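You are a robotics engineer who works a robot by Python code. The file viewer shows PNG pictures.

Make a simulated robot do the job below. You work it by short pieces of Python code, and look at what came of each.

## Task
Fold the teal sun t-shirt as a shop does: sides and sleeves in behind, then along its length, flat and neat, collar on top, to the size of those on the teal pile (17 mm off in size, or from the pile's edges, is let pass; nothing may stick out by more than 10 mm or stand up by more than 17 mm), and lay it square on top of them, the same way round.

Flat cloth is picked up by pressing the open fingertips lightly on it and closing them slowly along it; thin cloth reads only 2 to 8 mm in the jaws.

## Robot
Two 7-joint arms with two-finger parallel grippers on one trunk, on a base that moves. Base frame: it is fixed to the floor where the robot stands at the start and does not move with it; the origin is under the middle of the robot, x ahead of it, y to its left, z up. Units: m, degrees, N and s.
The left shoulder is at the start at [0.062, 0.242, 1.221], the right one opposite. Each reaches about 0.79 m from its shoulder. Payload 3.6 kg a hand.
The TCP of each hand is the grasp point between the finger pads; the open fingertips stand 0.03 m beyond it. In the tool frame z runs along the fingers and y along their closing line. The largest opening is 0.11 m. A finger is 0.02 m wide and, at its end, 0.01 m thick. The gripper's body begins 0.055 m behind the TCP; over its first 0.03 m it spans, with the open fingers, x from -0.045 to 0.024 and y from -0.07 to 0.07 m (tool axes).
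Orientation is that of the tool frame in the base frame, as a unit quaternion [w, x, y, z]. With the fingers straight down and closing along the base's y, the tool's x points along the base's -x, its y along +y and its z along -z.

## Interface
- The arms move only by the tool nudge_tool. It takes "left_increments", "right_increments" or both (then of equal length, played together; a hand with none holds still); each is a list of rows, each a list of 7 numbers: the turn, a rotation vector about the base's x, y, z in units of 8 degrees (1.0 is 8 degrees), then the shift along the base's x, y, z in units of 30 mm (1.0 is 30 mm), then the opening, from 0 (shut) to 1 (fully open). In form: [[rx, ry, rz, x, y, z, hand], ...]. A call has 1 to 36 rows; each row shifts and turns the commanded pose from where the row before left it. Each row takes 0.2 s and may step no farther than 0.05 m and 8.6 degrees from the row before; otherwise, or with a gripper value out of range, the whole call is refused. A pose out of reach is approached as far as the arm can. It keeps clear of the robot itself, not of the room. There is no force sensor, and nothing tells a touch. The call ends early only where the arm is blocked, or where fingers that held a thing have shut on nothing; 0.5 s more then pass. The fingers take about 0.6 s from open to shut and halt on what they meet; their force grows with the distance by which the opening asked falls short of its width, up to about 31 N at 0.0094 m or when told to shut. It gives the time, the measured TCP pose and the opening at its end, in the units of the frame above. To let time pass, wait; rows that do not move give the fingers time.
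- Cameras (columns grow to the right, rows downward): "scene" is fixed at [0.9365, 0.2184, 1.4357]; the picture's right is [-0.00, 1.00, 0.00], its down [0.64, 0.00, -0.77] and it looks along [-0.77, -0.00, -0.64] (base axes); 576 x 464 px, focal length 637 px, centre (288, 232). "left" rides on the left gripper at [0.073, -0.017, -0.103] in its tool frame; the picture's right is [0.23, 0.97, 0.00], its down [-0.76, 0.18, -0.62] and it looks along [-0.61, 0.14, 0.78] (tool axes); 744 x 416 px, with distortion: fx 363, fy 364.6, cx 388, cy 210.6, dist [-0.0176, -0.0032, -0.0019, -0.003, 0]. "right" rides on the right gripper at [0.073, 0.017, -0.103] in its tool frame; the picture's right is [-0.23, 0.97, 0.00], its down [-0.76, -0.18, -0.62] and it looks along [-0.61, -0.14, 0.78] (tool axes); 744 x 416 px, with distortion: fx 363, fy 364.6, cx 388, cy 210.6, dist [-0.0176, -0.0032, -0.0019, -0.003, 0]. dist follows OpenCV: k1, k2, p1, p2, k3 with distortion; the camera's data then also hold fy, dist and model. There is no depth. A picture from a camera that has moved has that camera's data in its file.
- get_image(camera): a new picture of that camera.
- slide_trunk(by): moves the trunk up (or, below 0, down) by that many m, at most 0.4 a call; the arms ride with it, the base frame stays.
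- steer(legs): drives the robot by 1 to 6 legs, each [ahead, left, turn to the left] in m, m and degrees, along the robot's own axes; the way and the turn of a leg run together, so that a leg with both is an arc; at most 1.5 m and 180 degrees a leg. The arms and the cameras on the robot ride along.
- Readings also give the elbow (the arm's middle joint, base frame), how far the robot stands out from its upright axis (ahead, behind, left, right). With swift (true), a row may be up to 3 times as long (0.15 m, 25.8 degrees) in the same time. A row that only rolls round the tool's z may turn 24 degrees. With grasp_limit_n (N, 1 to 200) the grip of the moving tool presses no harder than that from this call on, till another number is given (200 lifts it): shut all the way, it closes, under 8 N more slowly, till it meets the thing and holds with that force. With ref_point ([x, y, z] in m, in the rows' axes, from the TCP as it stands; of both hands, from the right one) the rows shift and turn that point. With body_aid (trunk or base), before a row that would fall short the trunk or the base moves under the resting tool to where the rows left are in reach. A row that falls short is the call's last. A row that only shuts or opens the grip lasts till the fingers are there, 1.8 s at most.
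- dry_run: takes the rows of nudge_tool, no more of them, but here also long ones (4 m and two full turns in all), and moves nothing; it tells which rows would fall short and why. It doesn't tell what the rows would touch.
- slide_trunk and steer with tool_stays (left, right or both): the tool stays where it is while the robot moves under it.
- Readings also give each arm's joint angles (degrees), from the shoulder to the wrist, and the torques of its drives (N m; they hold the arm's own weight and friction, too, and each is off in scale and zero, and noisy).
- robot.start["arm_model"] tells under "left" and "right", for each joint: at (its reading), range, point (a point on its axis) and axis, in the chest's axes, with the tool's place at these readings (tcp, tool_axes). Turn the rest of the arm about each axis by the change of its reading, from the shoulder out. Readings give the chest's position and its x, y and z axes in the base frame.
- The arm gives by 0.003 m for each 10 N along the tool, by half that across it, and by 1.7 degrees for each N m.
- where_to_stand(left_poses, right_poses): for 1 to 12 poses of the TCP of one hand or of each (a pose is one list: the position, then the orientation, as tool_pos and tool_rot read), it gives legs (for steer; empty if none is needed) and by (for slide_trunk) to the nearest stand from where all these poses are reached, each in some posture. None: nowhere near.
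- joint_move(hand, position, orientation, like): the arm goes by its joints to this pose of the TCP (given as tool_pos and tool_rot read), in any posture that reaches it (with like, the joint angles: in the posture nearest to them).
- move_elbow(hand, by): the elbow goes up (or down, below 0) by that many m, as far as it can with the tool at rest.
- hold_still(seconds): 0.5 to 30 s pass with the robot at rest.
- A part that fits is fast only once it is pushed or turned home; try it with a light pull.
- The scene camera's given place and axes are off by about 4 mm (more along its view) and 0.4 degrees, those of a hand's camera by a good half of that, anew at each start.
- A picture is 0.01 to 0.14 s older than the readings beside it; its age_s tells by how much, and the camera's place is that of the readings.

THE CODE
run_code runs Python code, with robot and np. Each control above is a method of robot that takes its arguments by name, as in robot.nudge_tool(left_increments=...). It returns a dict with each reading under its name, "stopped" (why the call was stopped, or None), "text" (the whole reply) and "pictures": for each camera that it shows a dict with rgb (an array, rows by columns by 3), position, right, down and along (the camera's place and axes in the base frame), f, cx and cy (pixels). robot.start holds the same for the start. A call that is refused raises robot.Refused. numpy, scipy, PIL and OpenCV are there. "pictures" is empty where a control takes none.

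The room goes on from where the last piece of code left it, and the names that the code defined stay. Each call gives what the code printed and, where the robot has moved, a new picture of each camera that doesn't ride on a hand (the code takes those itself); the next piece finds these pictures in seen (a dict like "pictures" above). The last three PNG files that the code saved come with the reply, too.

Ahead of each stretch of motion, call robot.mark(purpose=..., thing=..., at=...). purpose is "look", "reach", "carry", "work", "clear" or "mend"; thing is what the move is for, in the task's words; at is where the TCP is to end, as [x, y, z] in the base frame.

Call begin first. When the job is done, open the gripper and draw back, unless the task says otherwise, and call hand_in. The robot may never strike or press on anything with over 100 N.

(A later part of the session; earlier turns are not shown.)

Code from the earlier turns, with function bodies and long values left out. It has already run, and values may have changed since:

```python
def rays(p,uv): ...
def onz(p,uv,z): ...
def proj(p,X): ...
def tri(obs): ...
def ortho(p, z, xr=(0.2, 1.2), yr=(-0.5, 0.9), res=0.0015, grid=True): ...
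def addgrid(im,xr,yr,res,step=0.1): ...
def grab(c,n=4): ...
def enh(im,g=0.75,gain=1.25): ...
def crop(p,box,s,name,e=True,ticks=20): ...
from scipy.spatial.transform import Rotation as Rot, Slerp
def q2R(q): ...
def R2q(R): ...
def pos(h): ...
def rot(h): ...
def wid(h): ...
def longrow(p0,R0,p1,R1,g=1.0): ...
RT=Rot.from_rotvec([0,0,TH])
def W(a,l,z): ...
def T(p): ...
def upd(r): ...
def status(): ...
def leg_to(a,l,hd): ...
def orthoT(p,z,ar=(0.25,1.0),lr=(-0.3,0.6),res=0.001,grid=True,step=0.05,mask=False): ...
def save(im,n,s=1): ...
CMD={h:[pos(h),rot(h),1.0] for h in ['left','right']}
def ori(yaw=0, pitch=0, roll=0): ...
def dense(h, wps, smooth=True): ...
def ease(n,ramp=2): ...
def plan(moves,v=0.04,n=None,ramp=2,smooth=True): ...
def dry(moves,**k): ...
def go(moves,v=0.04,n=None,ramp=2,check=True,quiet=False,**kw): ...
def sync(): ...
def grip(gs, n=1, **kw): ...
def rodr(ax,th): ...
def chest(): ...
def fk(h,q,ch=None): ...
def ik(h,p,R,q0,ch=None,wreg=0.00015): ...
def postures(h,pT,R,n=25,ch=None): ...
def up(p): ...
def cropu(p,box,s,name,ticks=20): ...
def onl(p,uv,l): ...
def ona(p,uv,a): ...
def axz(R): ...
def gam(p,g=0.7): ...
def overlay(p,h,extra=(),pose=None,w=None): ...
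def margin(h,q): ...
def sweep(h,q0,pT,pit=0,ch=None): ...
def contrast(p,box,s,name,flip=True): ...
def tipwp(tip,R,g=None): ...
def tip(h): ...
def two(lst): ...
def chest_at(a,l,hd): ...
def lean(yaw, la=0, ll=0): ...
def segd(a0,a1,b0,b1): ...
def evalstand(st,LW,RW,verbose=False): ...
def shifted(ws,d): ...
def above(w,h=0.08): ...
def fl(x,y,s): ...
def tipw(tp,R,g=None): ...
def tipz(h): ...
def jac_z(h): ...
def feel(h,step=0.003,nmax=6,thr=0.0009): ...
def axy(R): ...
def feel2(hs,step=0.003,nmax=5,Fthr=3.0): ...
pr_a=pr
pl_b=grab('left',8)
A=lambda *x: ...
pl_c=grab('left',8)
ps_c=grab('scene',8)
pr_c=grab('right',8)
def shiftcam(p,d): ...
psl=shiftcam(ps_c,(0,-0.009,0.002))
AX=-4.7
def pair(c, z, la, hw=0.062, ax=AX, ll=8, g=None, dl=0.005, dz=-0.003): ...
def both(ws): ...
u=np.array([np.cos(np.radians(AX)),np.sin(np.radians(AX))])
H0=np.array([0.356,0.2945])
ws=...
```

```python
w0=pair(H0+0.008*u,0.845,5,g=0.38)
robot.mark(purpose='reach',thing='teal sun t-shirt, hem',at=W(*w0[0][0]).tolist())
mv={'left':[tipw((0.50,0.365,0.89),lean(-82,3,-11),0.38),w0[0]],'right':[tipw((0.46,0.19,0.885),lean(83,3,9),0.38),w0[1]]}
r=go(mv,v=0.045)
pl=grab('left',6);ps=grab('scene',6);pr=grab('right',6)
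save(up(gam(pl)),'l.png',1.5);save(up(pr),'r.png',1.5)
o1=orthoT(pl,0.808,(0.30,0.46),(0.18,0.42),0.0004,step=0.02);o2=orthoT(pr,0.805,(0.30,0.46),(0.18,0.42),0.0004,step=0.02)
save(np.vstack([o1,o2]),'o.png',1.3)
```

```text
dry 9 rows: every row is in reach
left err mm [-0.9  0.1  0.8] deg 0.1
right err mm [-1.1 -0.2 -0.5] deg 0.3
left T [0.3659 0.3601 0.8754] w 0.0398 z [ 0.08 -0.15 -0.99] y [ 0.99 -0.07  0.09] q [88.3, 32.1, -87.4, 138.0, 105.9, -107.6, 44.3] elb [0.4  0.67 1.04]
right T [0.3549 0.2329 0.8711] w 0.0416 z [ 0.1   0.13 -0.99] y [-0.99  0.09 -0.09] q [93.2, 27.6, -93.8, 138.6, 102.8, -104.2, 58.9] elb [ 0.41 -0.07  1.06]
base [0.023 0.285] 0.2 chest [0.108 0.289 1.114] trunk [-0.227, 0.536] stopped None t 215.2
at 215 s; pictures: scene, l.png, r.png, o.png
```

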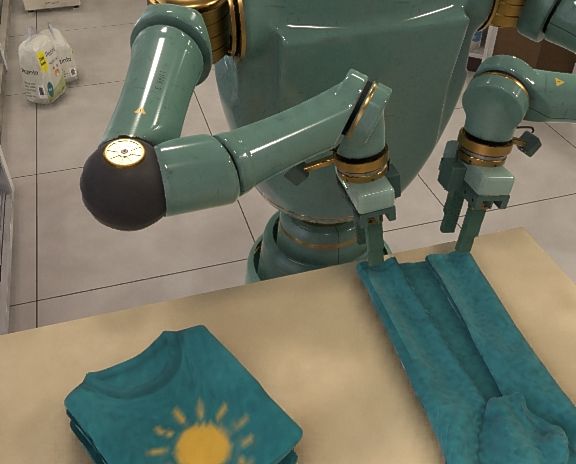

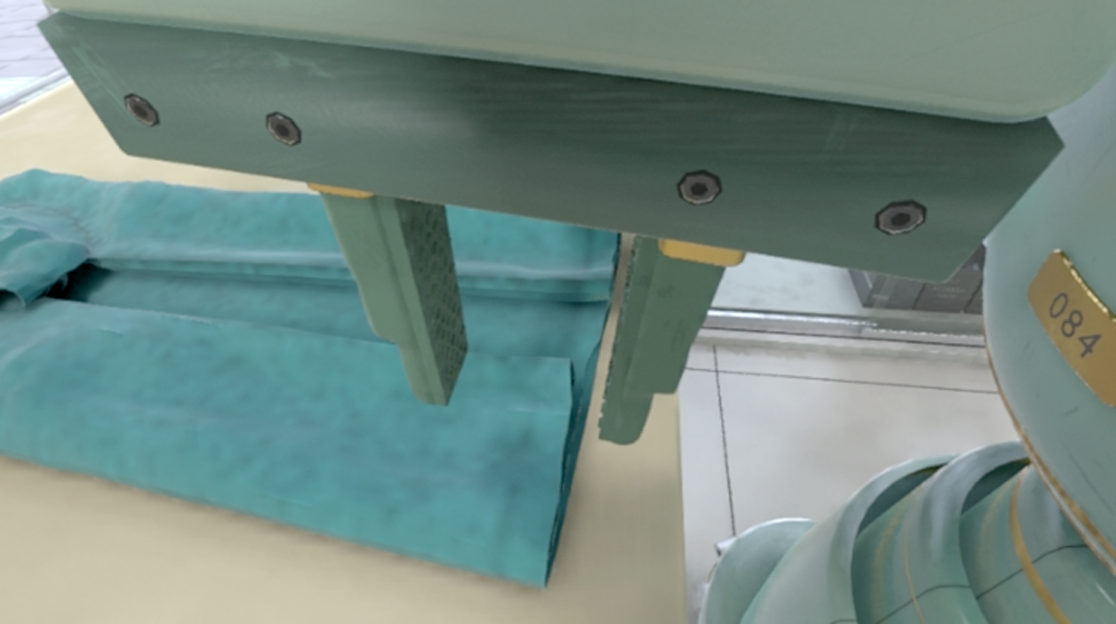

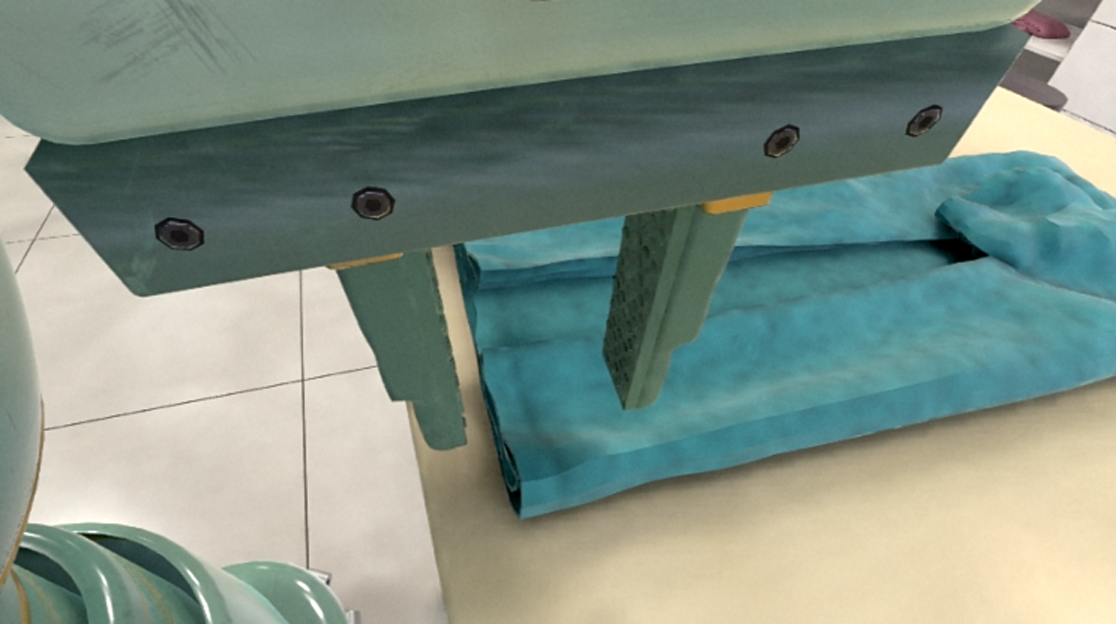

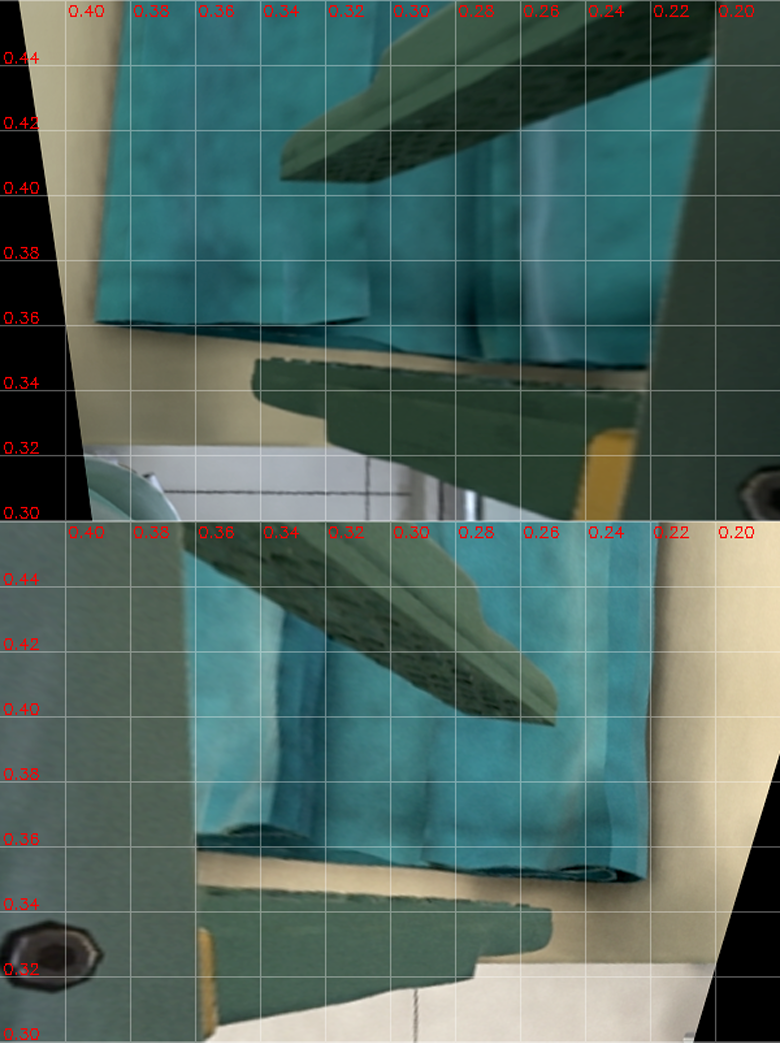

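```python
C1=np.array([0.359,0.3025])
w1=pair(C1,0.8105,4,hw=0.0615,ax=-4,g=0.37,ll=6)
robot.mark(purpose='reach',thing='teal sun t-shirt, hem',at=W(*w1[0][0]).tolist())
r=go(both([pair(C1,0.83,4,hw=0.0615,ax=-4,g=0.37,ll=6),w1]),v=0.012)
feel2(['left','right'],step=0.002,nmax=4)
pl=grab('left',4);pr=grab('right',4)
cropu(gam(pl),(230,20,560,270),3,'l.png');cropu(pr,(230,20,560,270),3,'r.png');status()
```

```text
dry 6 rows: every row is in reach
left err mm [0.2 0.6 1.3] deg 0.3
right err mm [-0.3  0.8 -0.3] deg 0.4
left T [0.3616 0.3677 0.8416] w 0.0398 z [ 0.06 -0.11 -0.99] y [ 1.   -0.06  0.06] q [84.2, 32.5, -90.8, 136.6, 101.0, -107.4, 43.7] elb [0.39 0.68 1.02]
right T [0.3521 0.244  0.837 ] w 0.0416 z [ 0.08  0.1  -0.99] y [-0.99  0.07 -0.08] q [88.5, 24.2, -96.7, 134.6, 98.5, -105.0, 58.2] elb [ 0.41 -0.05  1.03]
base [0.023 0.285] 0.2 chest [0.108 0.289 1.114] trunk [-0.227, 0.536] stopped None t 216.6
left tip z 0.8096 err mm 1.1 1.3 F 1.5
right tip z 0.8052 err mm -0.3 -0.3 F -0.4
left tip z 0.8083 err mm 1.8 1.3 F 0.4
right tip z 0.8039 err mm 0.3 -0.3 F 1.5
left tip z 0.8056 err mm 1.1 1.3 F 1.0
right tip z 0.8021 err mm 0.5 -0.3 F -0.9
left tip z 0.8046 err mm 2.1 1.3 F 1.8
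right tip z 0.8004 err mm 0.8 -0.3 F 2.4
left T [0.3614 0.3677 0.8344] w 0.0398 z [ 0.06 -0.11 -0.99] y [ 1.   -0.06  0.06] q [82.9, 32.6, -91.3, 136.1, 99.2, -107.1, 43.1] elb [0.39 0.68 1.01]
right T [0.3515 0.2437 0.8301] w 0.0416 z [ 0.08  0.1  -0.99] y [-0.99  0.07 -0.08] q [87.4, 24.3, -97.3, 134.3, 96.9, -104.8, 57.9] elb [ 0.41 -0.05  1.03]
base [0.023 0.285] 0.2 chest [0.108 0.289 1.114] trunk [-0.227, 0.536] stopped None t 219.0
at 219 s; pictures: scene, l.png, r.png
```

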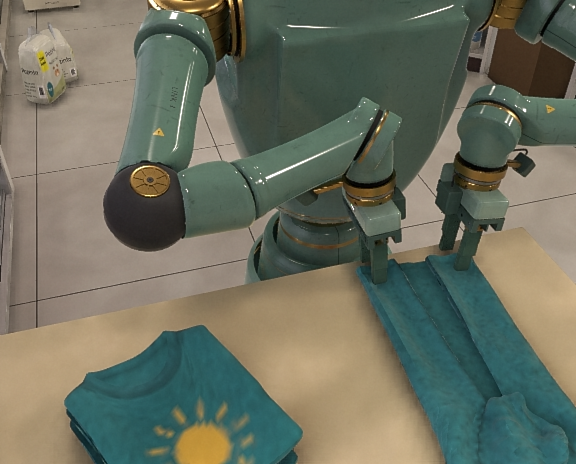

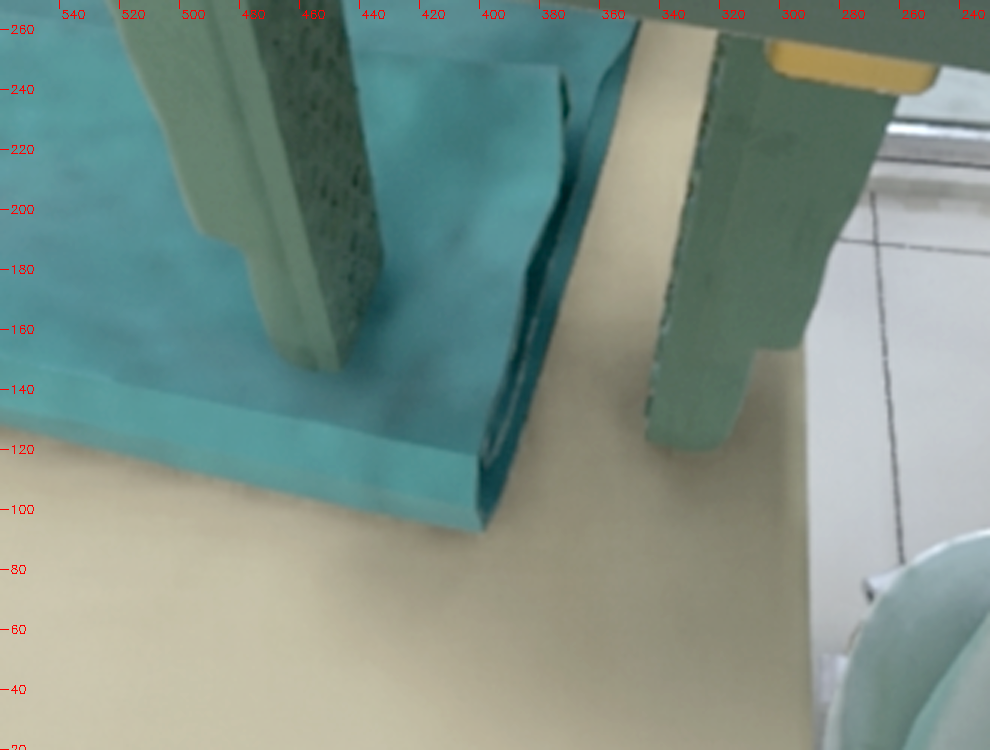

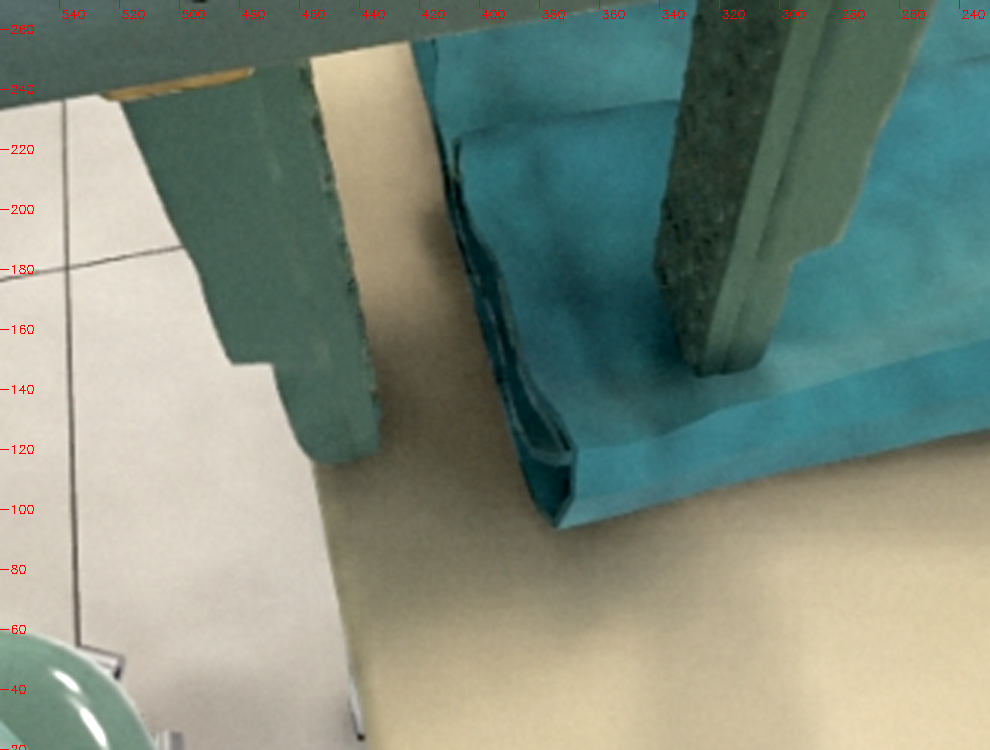

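```python
u4=np.array([np.cos(np.radians(-4)),np.sin(np.radians(-4))])
zc=(T(CMD['left'][0])+0.03*axz(CMD['left'][1]))[2];print(zc)
w2=pair(C1+0.0165*u4,zc,1.5,hw=0.0615,ax=-4,g=0.05,ll=6)
robot.mark(purpose='reach',thing='teal sun t-shirt, hem',at=W(*w2[0][0]).tolist())
r=go(both([w2]),n=6,ramp=0,check=False,quiet=True)
grip({'left':0,'right':0})
pl=grab('left',4);pr=grab('right',4)
cropu(gam(pl),(230,20,560,270),3,'l.png');cropu(pr,(230,20,560,270),3,'r.png');status()
```

```text
0.8025
grip {'left': 0.0035, 'right': 0.0039} None
left T [0.3792 0.3664 0.8356] w 0.0035 z [ 0.02 -0.11 -0.99] y [ 1.   -0.07  0.03] q [83.5, 32.7, -89.6, 131.6, 102.5, -105.6, 37.6] elb [0.39 0.68 1.02]
right T [0.3694 0.2424 0.831 ] w 0.0039 z [ 0.04  0.1  -0.99] y [-1.    0.07 -0.03] q [87.3, 26.0, -95.0, 130.2, 100.1, -102.7, 50.9] elb [ 0.41 -0.06  1.03]
base [0.023 0.285] 0.2 chest [0.108 0.29  1.114] trunk [-0.227, 0.536] stopped None t 221.5
at 222 s; pictures: scene, l.png, r.png
```

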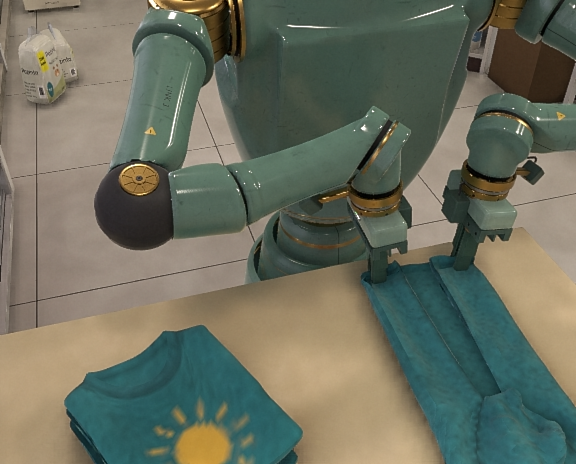

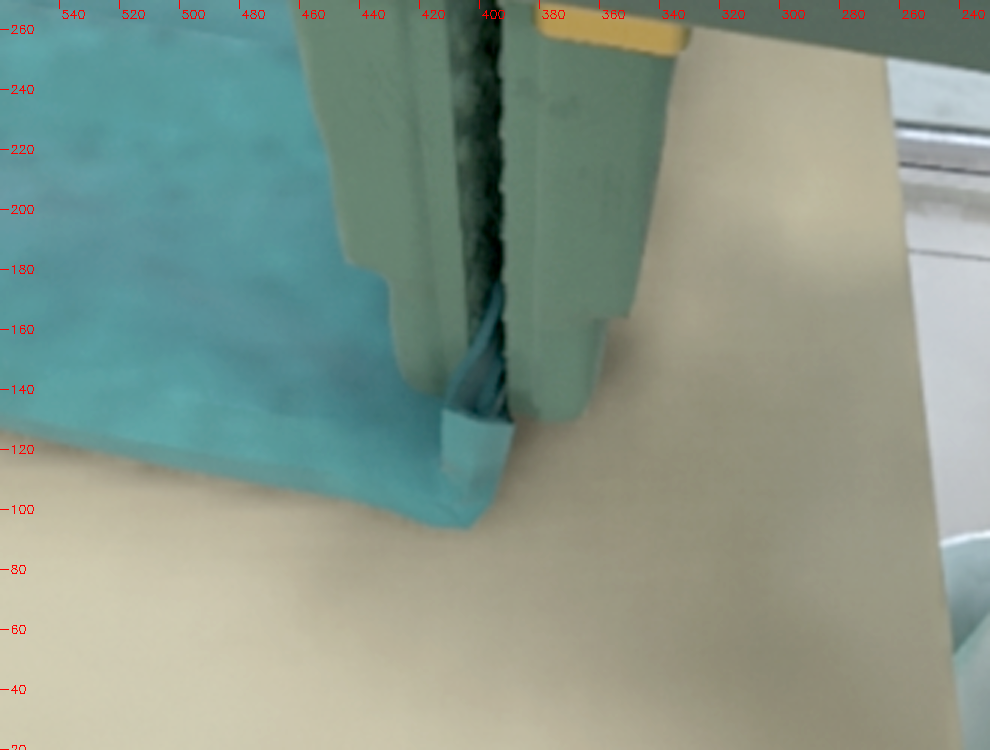

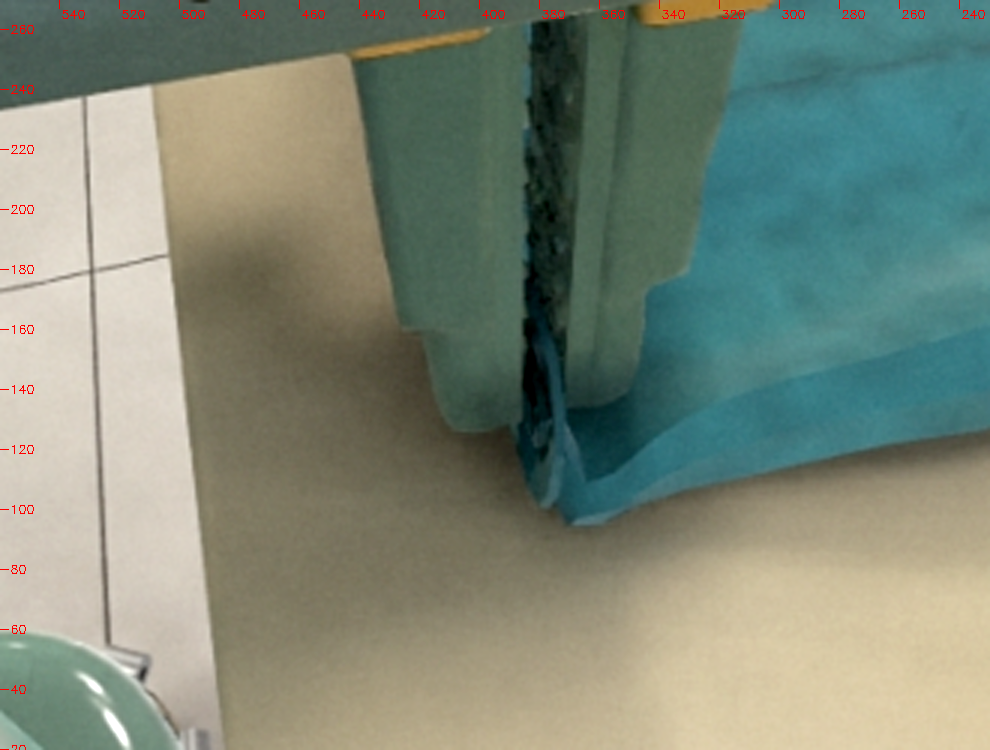

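```python
AX=-5.3;u=np.array([np.cos(np.radians(AX)),np.sin(np.radians(AX))])
P0=C1+0.0165*u4
kw=dict(hw=0.0615,ll=6,g=0)
ws=[pair(P0+0.000*u,0.83,3,ax=-4.2,**kw),pair(P0+0.002*u,0.90,4,ax=-4.6,**kw),pair(P0+0.012*u,0.97,3,ax=-5,**kw)]
robot.mark(purpose='work',thing='teal sun t-shirt, lengthwise fold',at=W(*ws[-1][0][0]).tolist())
r=go(both(ws),v=0.018)
pl=grab('left',4);pr=grab('right',4);ps=grab('scene',6)
save(up(gam(pl)),'l.png',1.3);save(up(pr),'r.png',1.3)
cropu(ps,(330,100,576,464),2.8,'s.png')
```

```text
dry 12 rows: every row is in reach
left err mm [0.2 0.5 1.7] deg 0.3
right err mm [-0.9  0.4 -0.2] deg 0.4
left T [0.3917 0.3653 1.0015] w 0.0032 z [ 0.05 -0.1  -0.99] y [ 1.   -0.08  0.05] q [109.7, 31.5, -79.4, 130.3, 136.5, -111.5, 41.2] elb [0.4  0.67 1.15]
right T [0.3794 0.2414 0.9966] w 0.0039 z [ 0.07  0.1  -0.99] y [-0.99  0.09 -0.06] q [112.6, 26.0, -82.7, 130.5, 133.2, -107.2, 54.6] elb [ 0.42 -0.06  1.16]
base [0.023 0.285] 0.2 chest [0.108 0.29  1.114] trunk [-0.227, 0.536] stopped None t 224.5
at 225 s; pictures: scene, l.png, r.png, s.png
```

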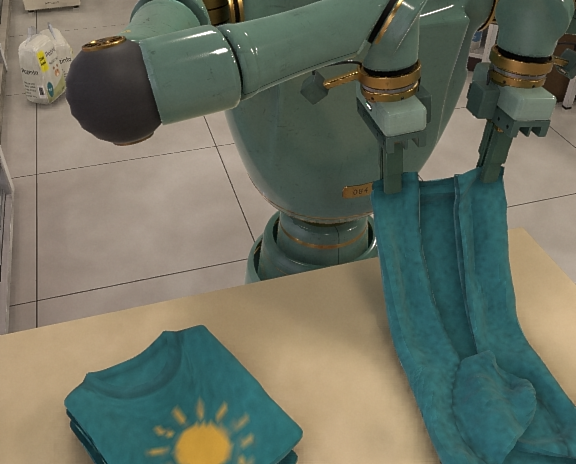

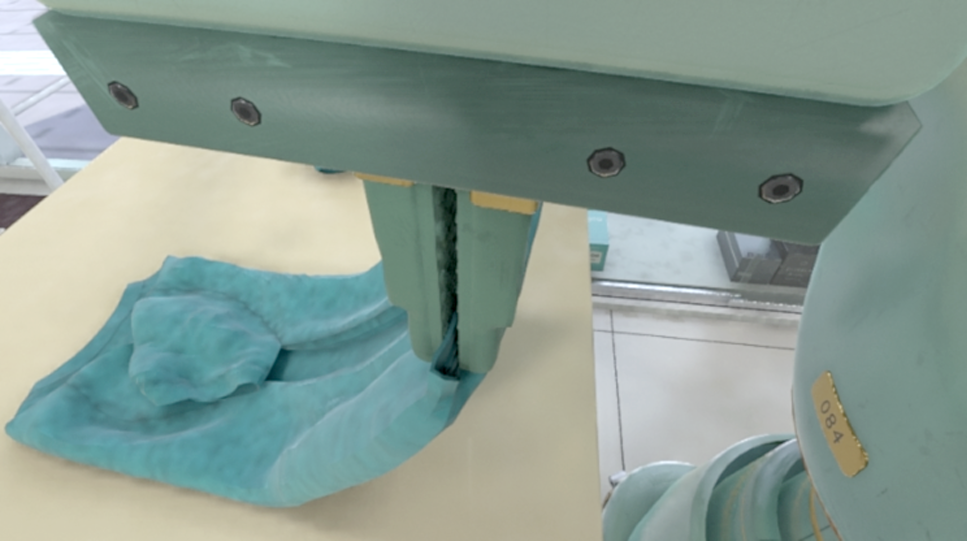

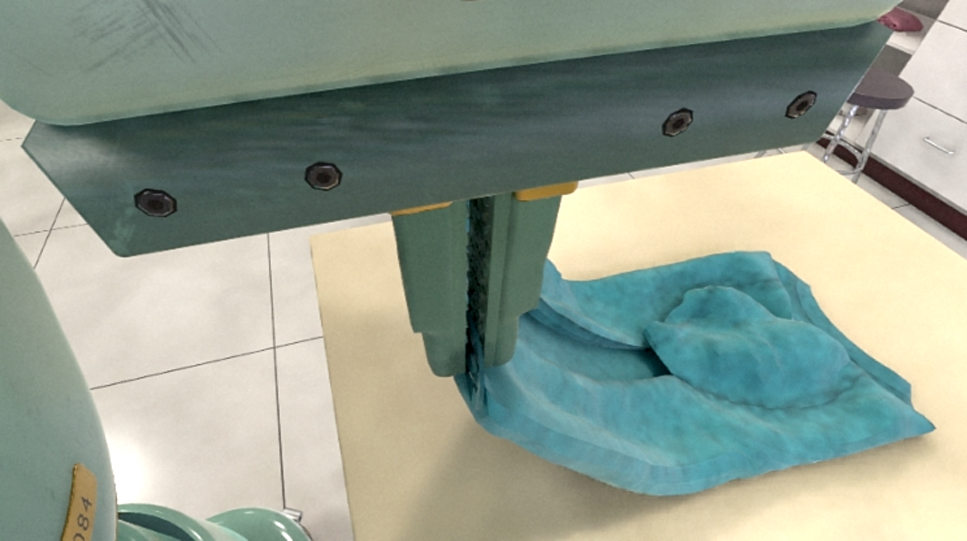

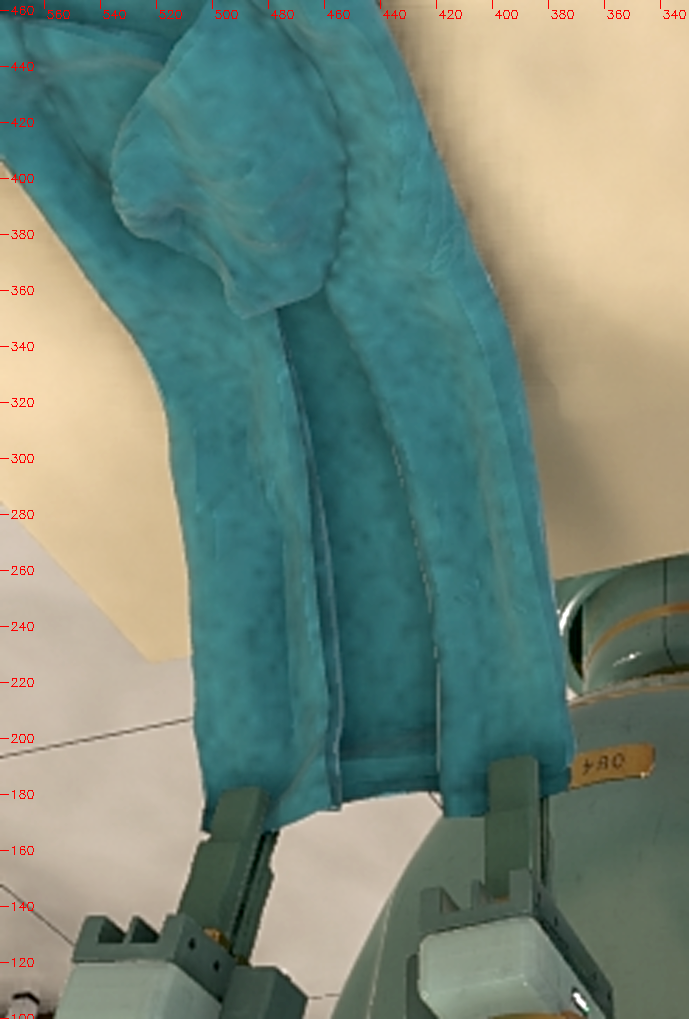

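```python
o1=orthoT(pl,0.809,(0.46,0.78),(0.15,0.42),0.0005,step=0.02);o2=orthoT(pr,0.806,(0.46,0.78),(0.15,0.42),0.0005,step=0.02)
save(np.hstack([o1,o2]),'o.png',1.1)
```

```text
at 225 s; pictures: o.png
```

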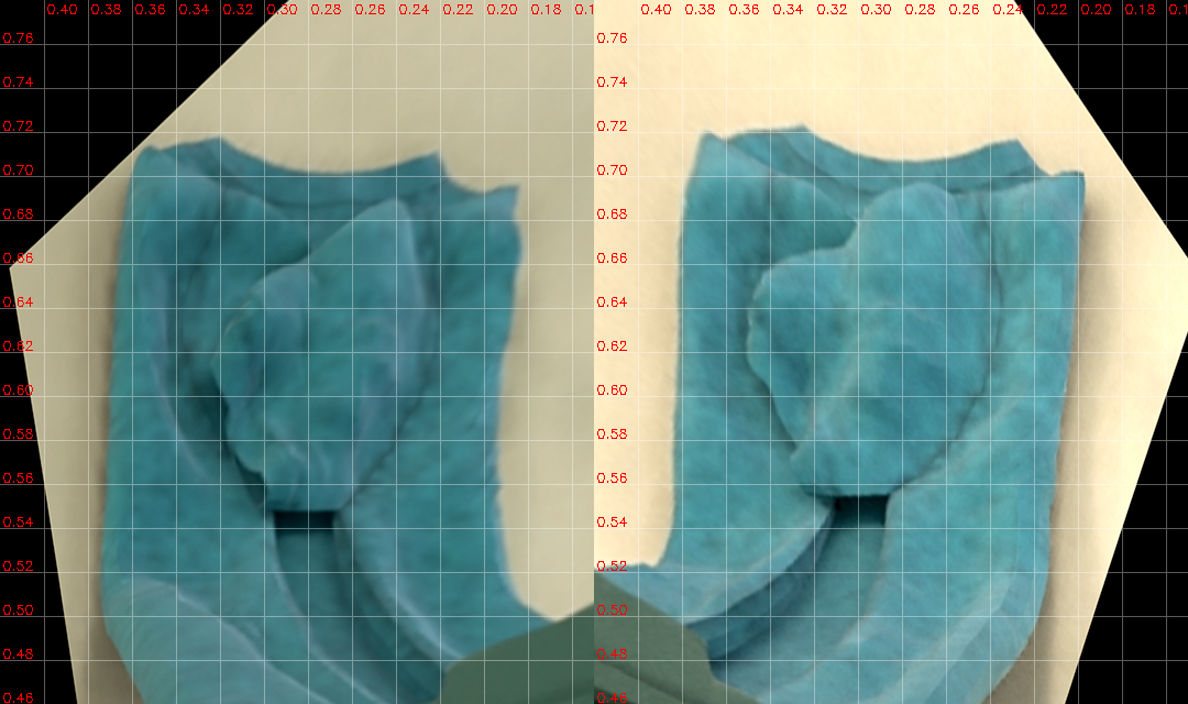

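```python
def ax_pt(a,l0=P0): return l0+u*(a-l0[0])/u[0]
zl=0.802
ws=[pair(ax_pt(0.393),zl+0.192,3,ax=-5.1,**kw),pair(ax_pt(0.44),zl+0.192,1,ax=-5.3,**kw),pair(ax_pt(0.49),zl+0.172,-3,ax=-5.3,**kw),pair(ax_pt(0.54),zl+0.132,-7,ax=-5.3,**kw),pair(ax_pt(0.585),zl+0.09,-9,ax=-5.3,**kw)]
robot.mark(purpose='work',thing='teal sun t-shirt, lengthwise fold',at=W(*ws[-1][0][0]).tolist())
r=go(both(ws),v=0.018)
pl=grab('left',4);pr=grab('right',4);ps=grab('scene',6)
save(up(gam(pl)),'l.png',1.3);save(up(pr),'r.png',1.3)
o1=orthoT(pl,0.809,(0.44,0.76),(0.15,0.42),0.0005,step=0.02);o2=orthoT(pr,0.806,(0.44,0.76),(0.15,0.42),0.0005,step=0.02)
save(np.hstack([o1,o2]),'o.png',1.1)
```

```text
dry 17 rows: every row is in reach
left err mm [-0.5  0.2  1.1] deg 0.3
right err mm [-0.7  0.2  0.1] deg 0.2
left T [0.5951 0.346  0.9226] w 0.0032 z [-0.16 -0.08 -0.98] y [ 0.98 -0.1  -0.15] q [96.2, 13.7, -78.5, 69.3, 132.9, -121.7, 2.3] elb [0.43 0.58 1.08]
right T [0.5829 0.2223 0.9186] w 0.0039 z [-0.15  0.11 -0.98] y [-0.98  0.08  0.16] q [96.0, 18.8, -79.9, 77.0, 131.6, -116.8, 12.7] elb [ 0.43 -0.02  1.08]
base [0.023 0.285] 0.2 chest [0.108 0.289 1.114] trunk [-0.227, 0.536] stopped None t 228.7
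at 229 s; pictures: scene, l.png, r.png, o.png
```

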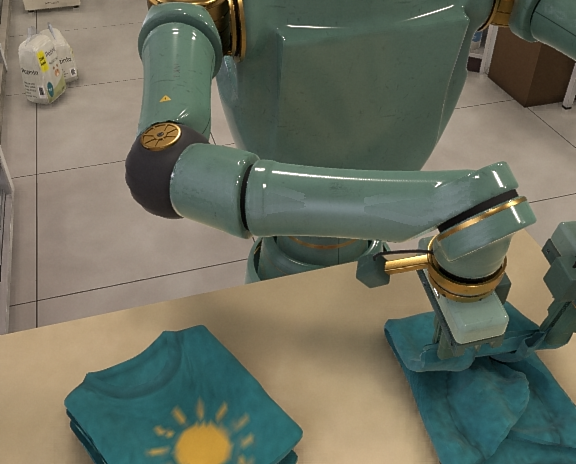

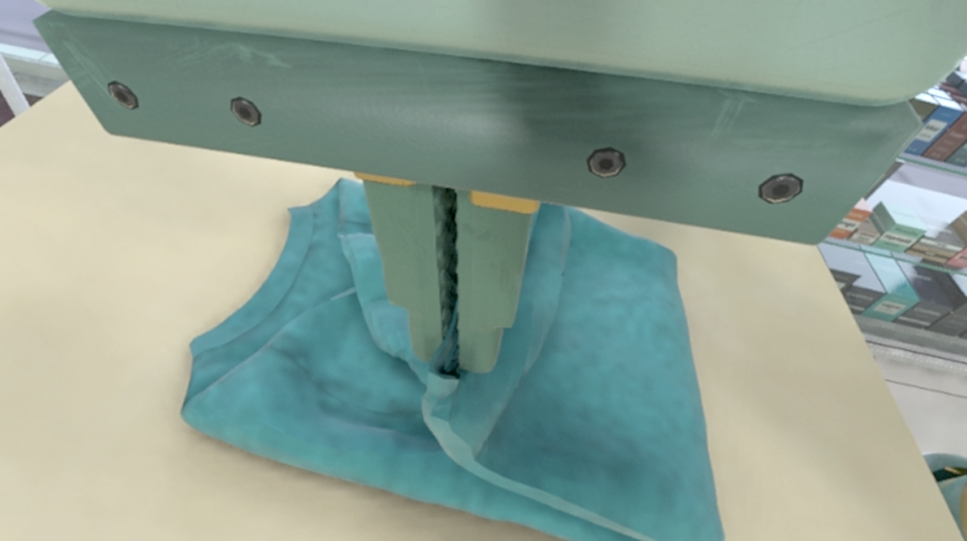

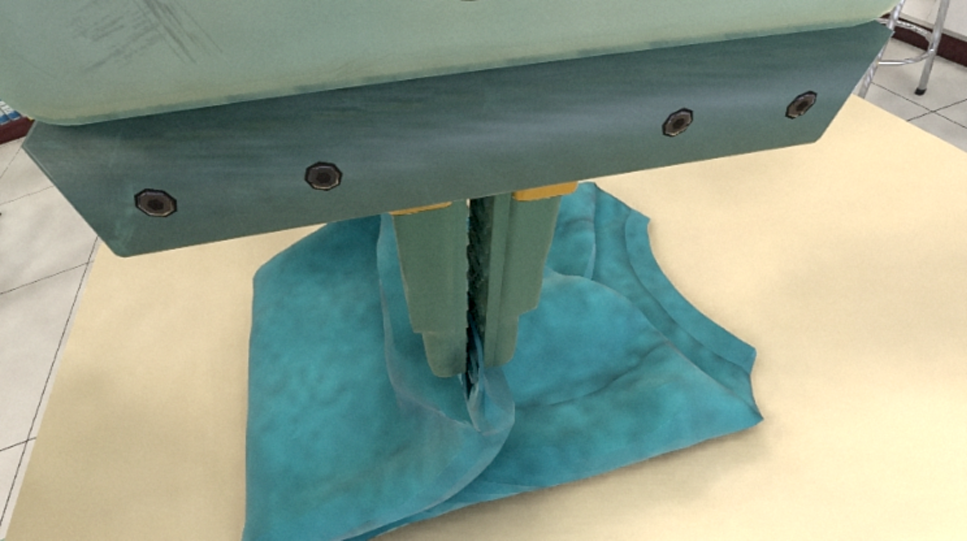

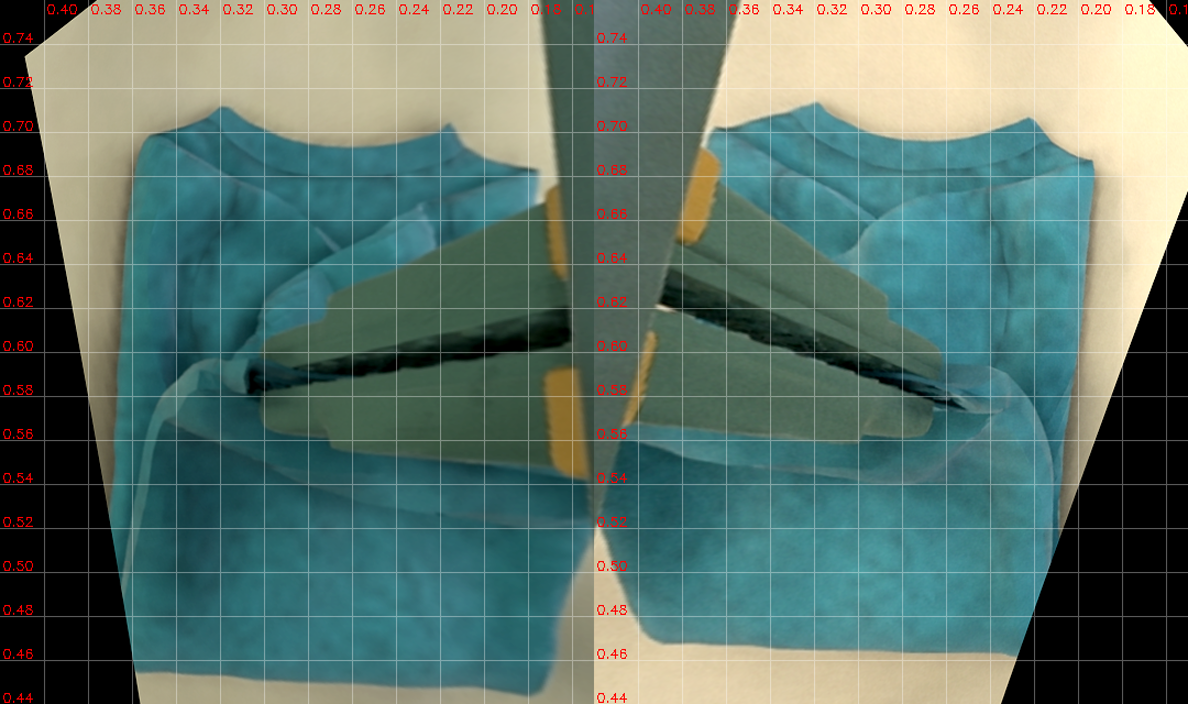

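```python
kw2=dict(hw=0.0612,ll=8,g=0,ax=-5.0)
ws=[pair((0.63,0.279),zl+0.058,-6,**kw2),pair((0.657,0.2772),zl+0.034,-3,**kw2),pair((0.668,0.2765),zl+0.020,-1,**kw2)]
robot.mark(purpose='work',thing='teal sun t-shirt, lengthwise fold',at=W(*ws[-1][0][0]).tolist())
r=go(both(ws),v=0.014)
pl=grab('left',4);pr=grab('right',4);ps=grab('scene',6)
save(up(gam(pl)),'l.png',1.3);save(up(pr),'r.png',1.3)
o1=orthoT(pl,0.809,(0.44,0.76),(0.15,0.42),0.0005,step=0.02);o2=orthoT(pr,0.806,(0.44,0.76),(0.15,0.42),0.0005,step=0.02);o3=orthoT(ps,0.825,(0.44,0.76),(0.15,0.42),0.0005,step=0.02)
save(np.hstack([o1,o2,o3]),'o.png',0.95)
```

```text
dry 10 rows: every row is in reach
left err mm [0.1 0.8 1.5] deg 0.2
right err mm [-0.7  0.9 -0.3] deg 0.2
left T [0.6743 0.3424 0.8532] w 0.0035 z [-0.03 -0.14 -0.99] y [ 1.   -0.09 -0.02] q [89.8, 2.9, -73.1, 41.9, 110.4, -106.1, -24.7] elb [0.43 0.52 1.05]
right T [0.6621 0.2172 0.8484] w 0.0039 z [-0.    0.14 -0.99] y [-1.    0.08  0.02] q [88.0, 11.0, -74.7, 55.5, 110.1, -104.5, -10.1] elb [0.43 0.02 1.04]
base [0.023 0.285] 0.2 chest [0.108 0.29  1.114] trunk [-0.227, 0.536] stopped None t 231.1
at 233 s; pictures: scene, l.png, r.png, o.png
```

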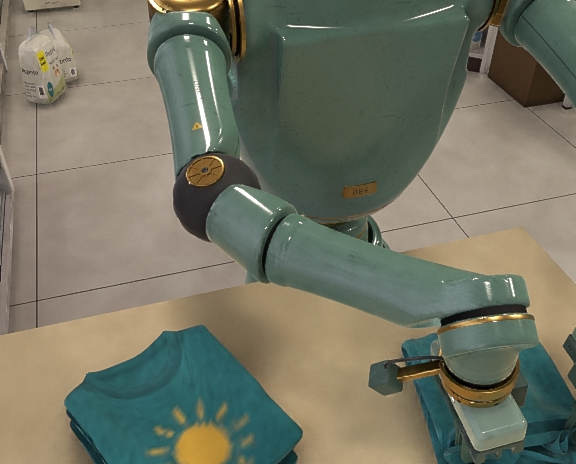

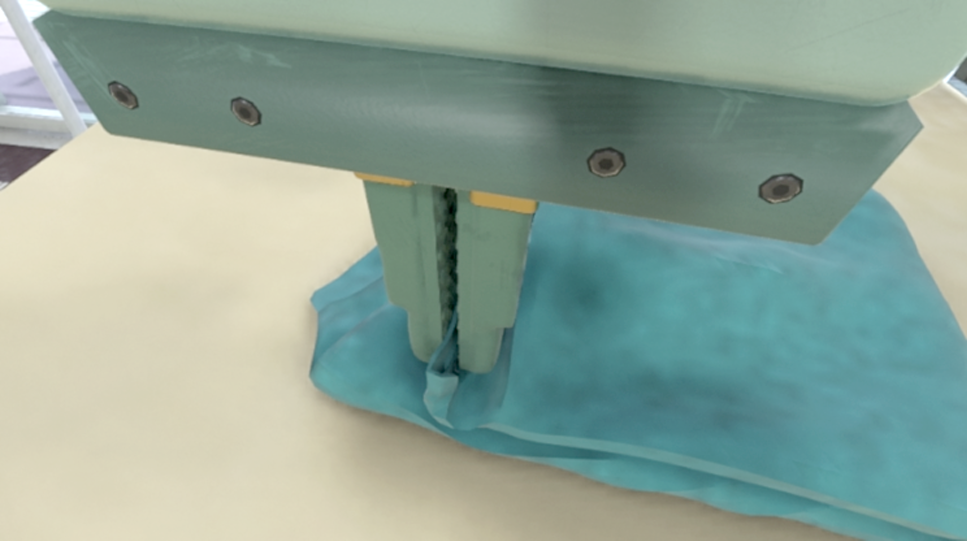

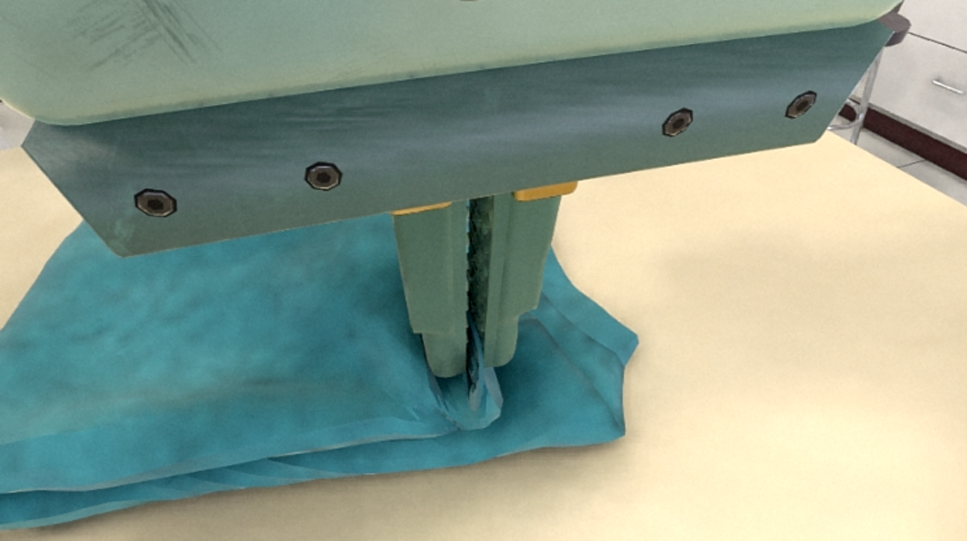

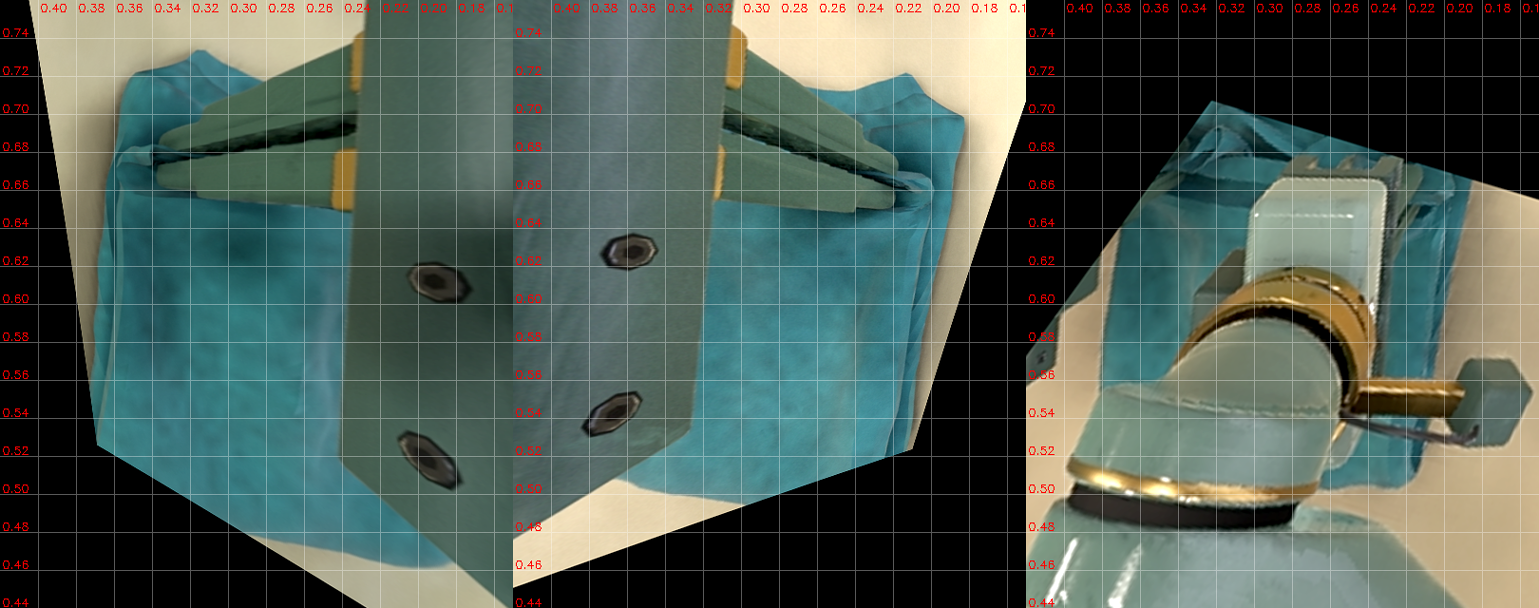

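```python
robot.mark(purpose='mend',thing='teal sun t-shirt, lengthwise fold',at=pos('left').tolist())
r=upd(robot.steer(legs=[leg_to(0.063,0.265,0)],tool_stays='both'));print(r['stopped']);status()
c_l,c_r=CMD['left'][2],CMD['right'][2]
sync();CMD['left'][2]=0;CMD['right'][2]=0
print(tipz('left'),tipz('right'))
kw2=dict(hw=0.0612,ll=7,g=0)
ws=[pair((0.655,0.277),zl+0.065,-3,ax=-5.7,**kw2),pair((0.61,0.281),zl+0.135,-5,ax=-6.5,**kw2),pair((0.562,0.286),zl+0.188,-4,ax=-7,**kw2)]
robot.mark(purpose='mend',thing='teal sun t-shirt, lengthwise fold',at=W(*ws[-1][0][0]).tolist())
r=go(both(ws),v=0.02)
pl=grab('left',4);pr=grab('right',4);ps=grab('scene',6)
save(up(gam(pl)),'l.png',1.3);save(up(pr),'r.png',1.3)
o1=orthoT(pl,0.809,(0.44,0.76),(0.15,0.42),0.0005,step=0.02);o2=orthoT(pr,0.806,(0.44,0.76),(0.15,0.42),0.0005,step=0.02);o3=orthoT(ps,0.81,(0.44,0.76),(0.15,0.42),0.0005,step=0.02)
save(np.hstack([o1,o2,o3]),'o.png',0.95)
```

```text
None
left T [0.6739 0.3422 0.8535] w 0.0032 z [-0.03 -0.13 -0.99] y [ 1.   -0.09 -0.02] q [87.0, 14.8, -74.5, 65.2, 112.6, -108.1, -12.6] elb [0.47 0.56 1.03]
right T [0.662  0.2172 0.8489] w 0.0039 z [-0.    0.14 -0.99] y [-1.    0.09  0.02] q [86.9, 14.3, -76.9, 69.2, 110.5, -104.6, 0.6] elb [ 0.47 -0.02  1.03]
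base [0.069 0.268] -0.1 chest [0.147 0.269 1.114] trunk [-0.227, 0.536] stopped None t 235.0
[0.67293741 0.33813394 0.82378865] [0.66192591 0.22148743 0.819203  ]
dry 13 rows: every row is in reach
left err mm [ 0.9 -0.2  0.1] deg 0.3
right err mm [ 0.4 -0.2  0.2] deg 0.2
left T [0.5729 0.3499 1.0198] w 0.0032 z [-0.09 -0.11 -0.99] y [ 0.99 -0.12 -0.07] q [108.2, 25.9, -79.5, 93.2, 144.7, -121.8, 14.8] elb [0.46 0.62 1.14]
right T [0.5566 0.2261 1.0169] w 0.0039 z [-0.05  0.13 -0.99] y [-0.99  0.11  0.07] q [109.2, 22.1, -81.0, 95.6, 140.7, -115.7, 30.7] elb [ 0.46 -0.06  1.15]
base [0.069 0.268] -0.1 chest [0.148 0.269 1.114] trunk [-0.227, 0.536] stopped None t 238.4
at 239 s; pictures: scene, l.png, r.png, o.png
```

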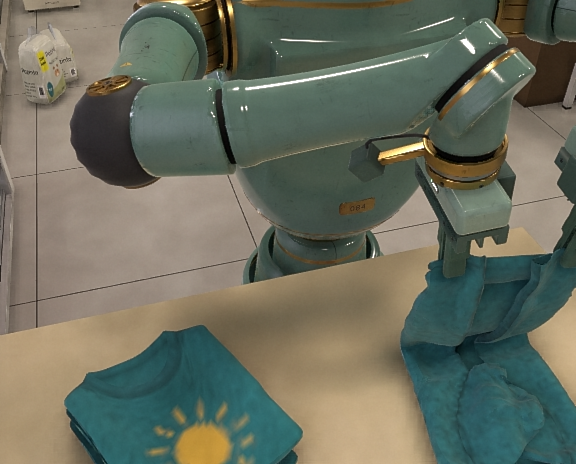

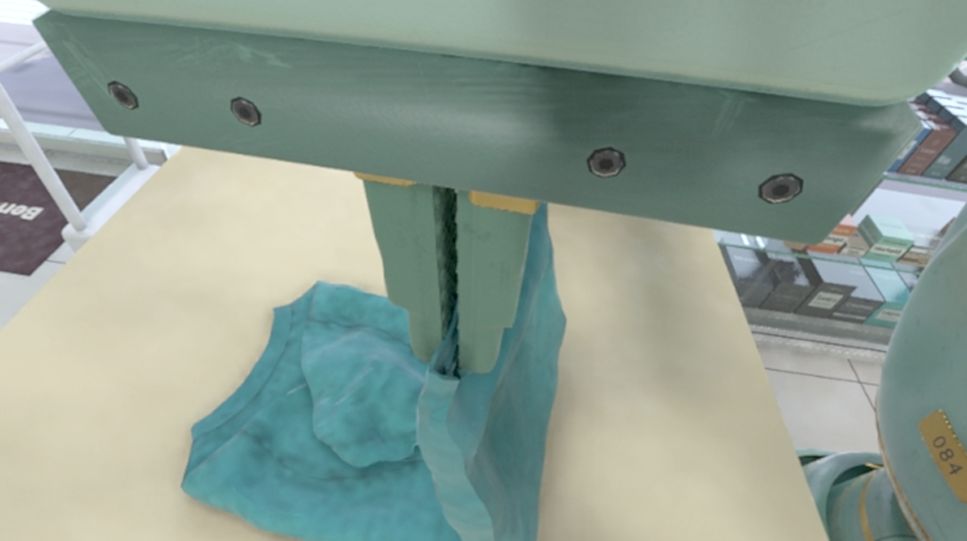

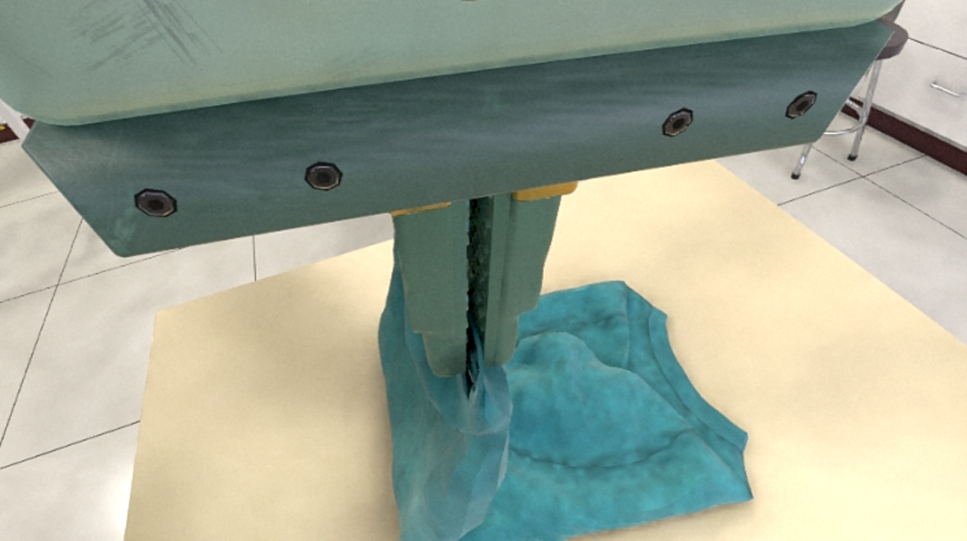

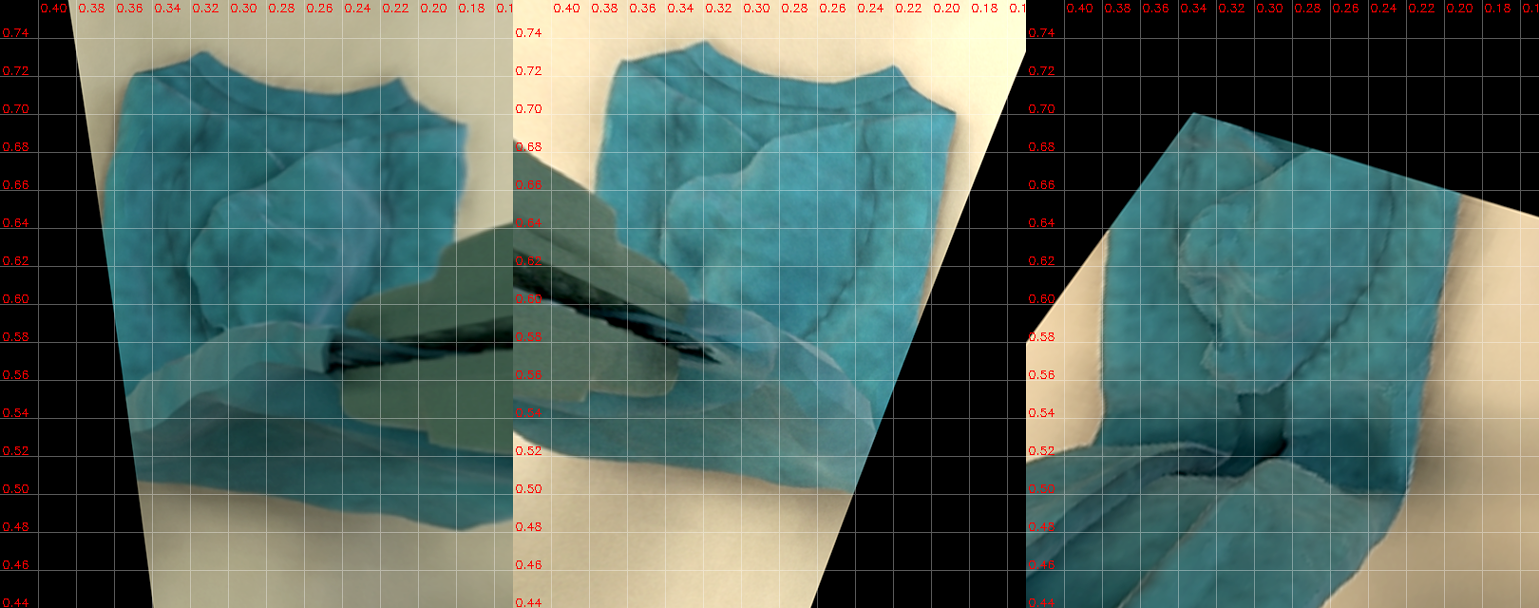

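```python
ps=grab('scene',8)
crop(gam(ps),(380,220,576,464),4.2,'s.png')
```

```text
at 239 s; pictures: s.png
```

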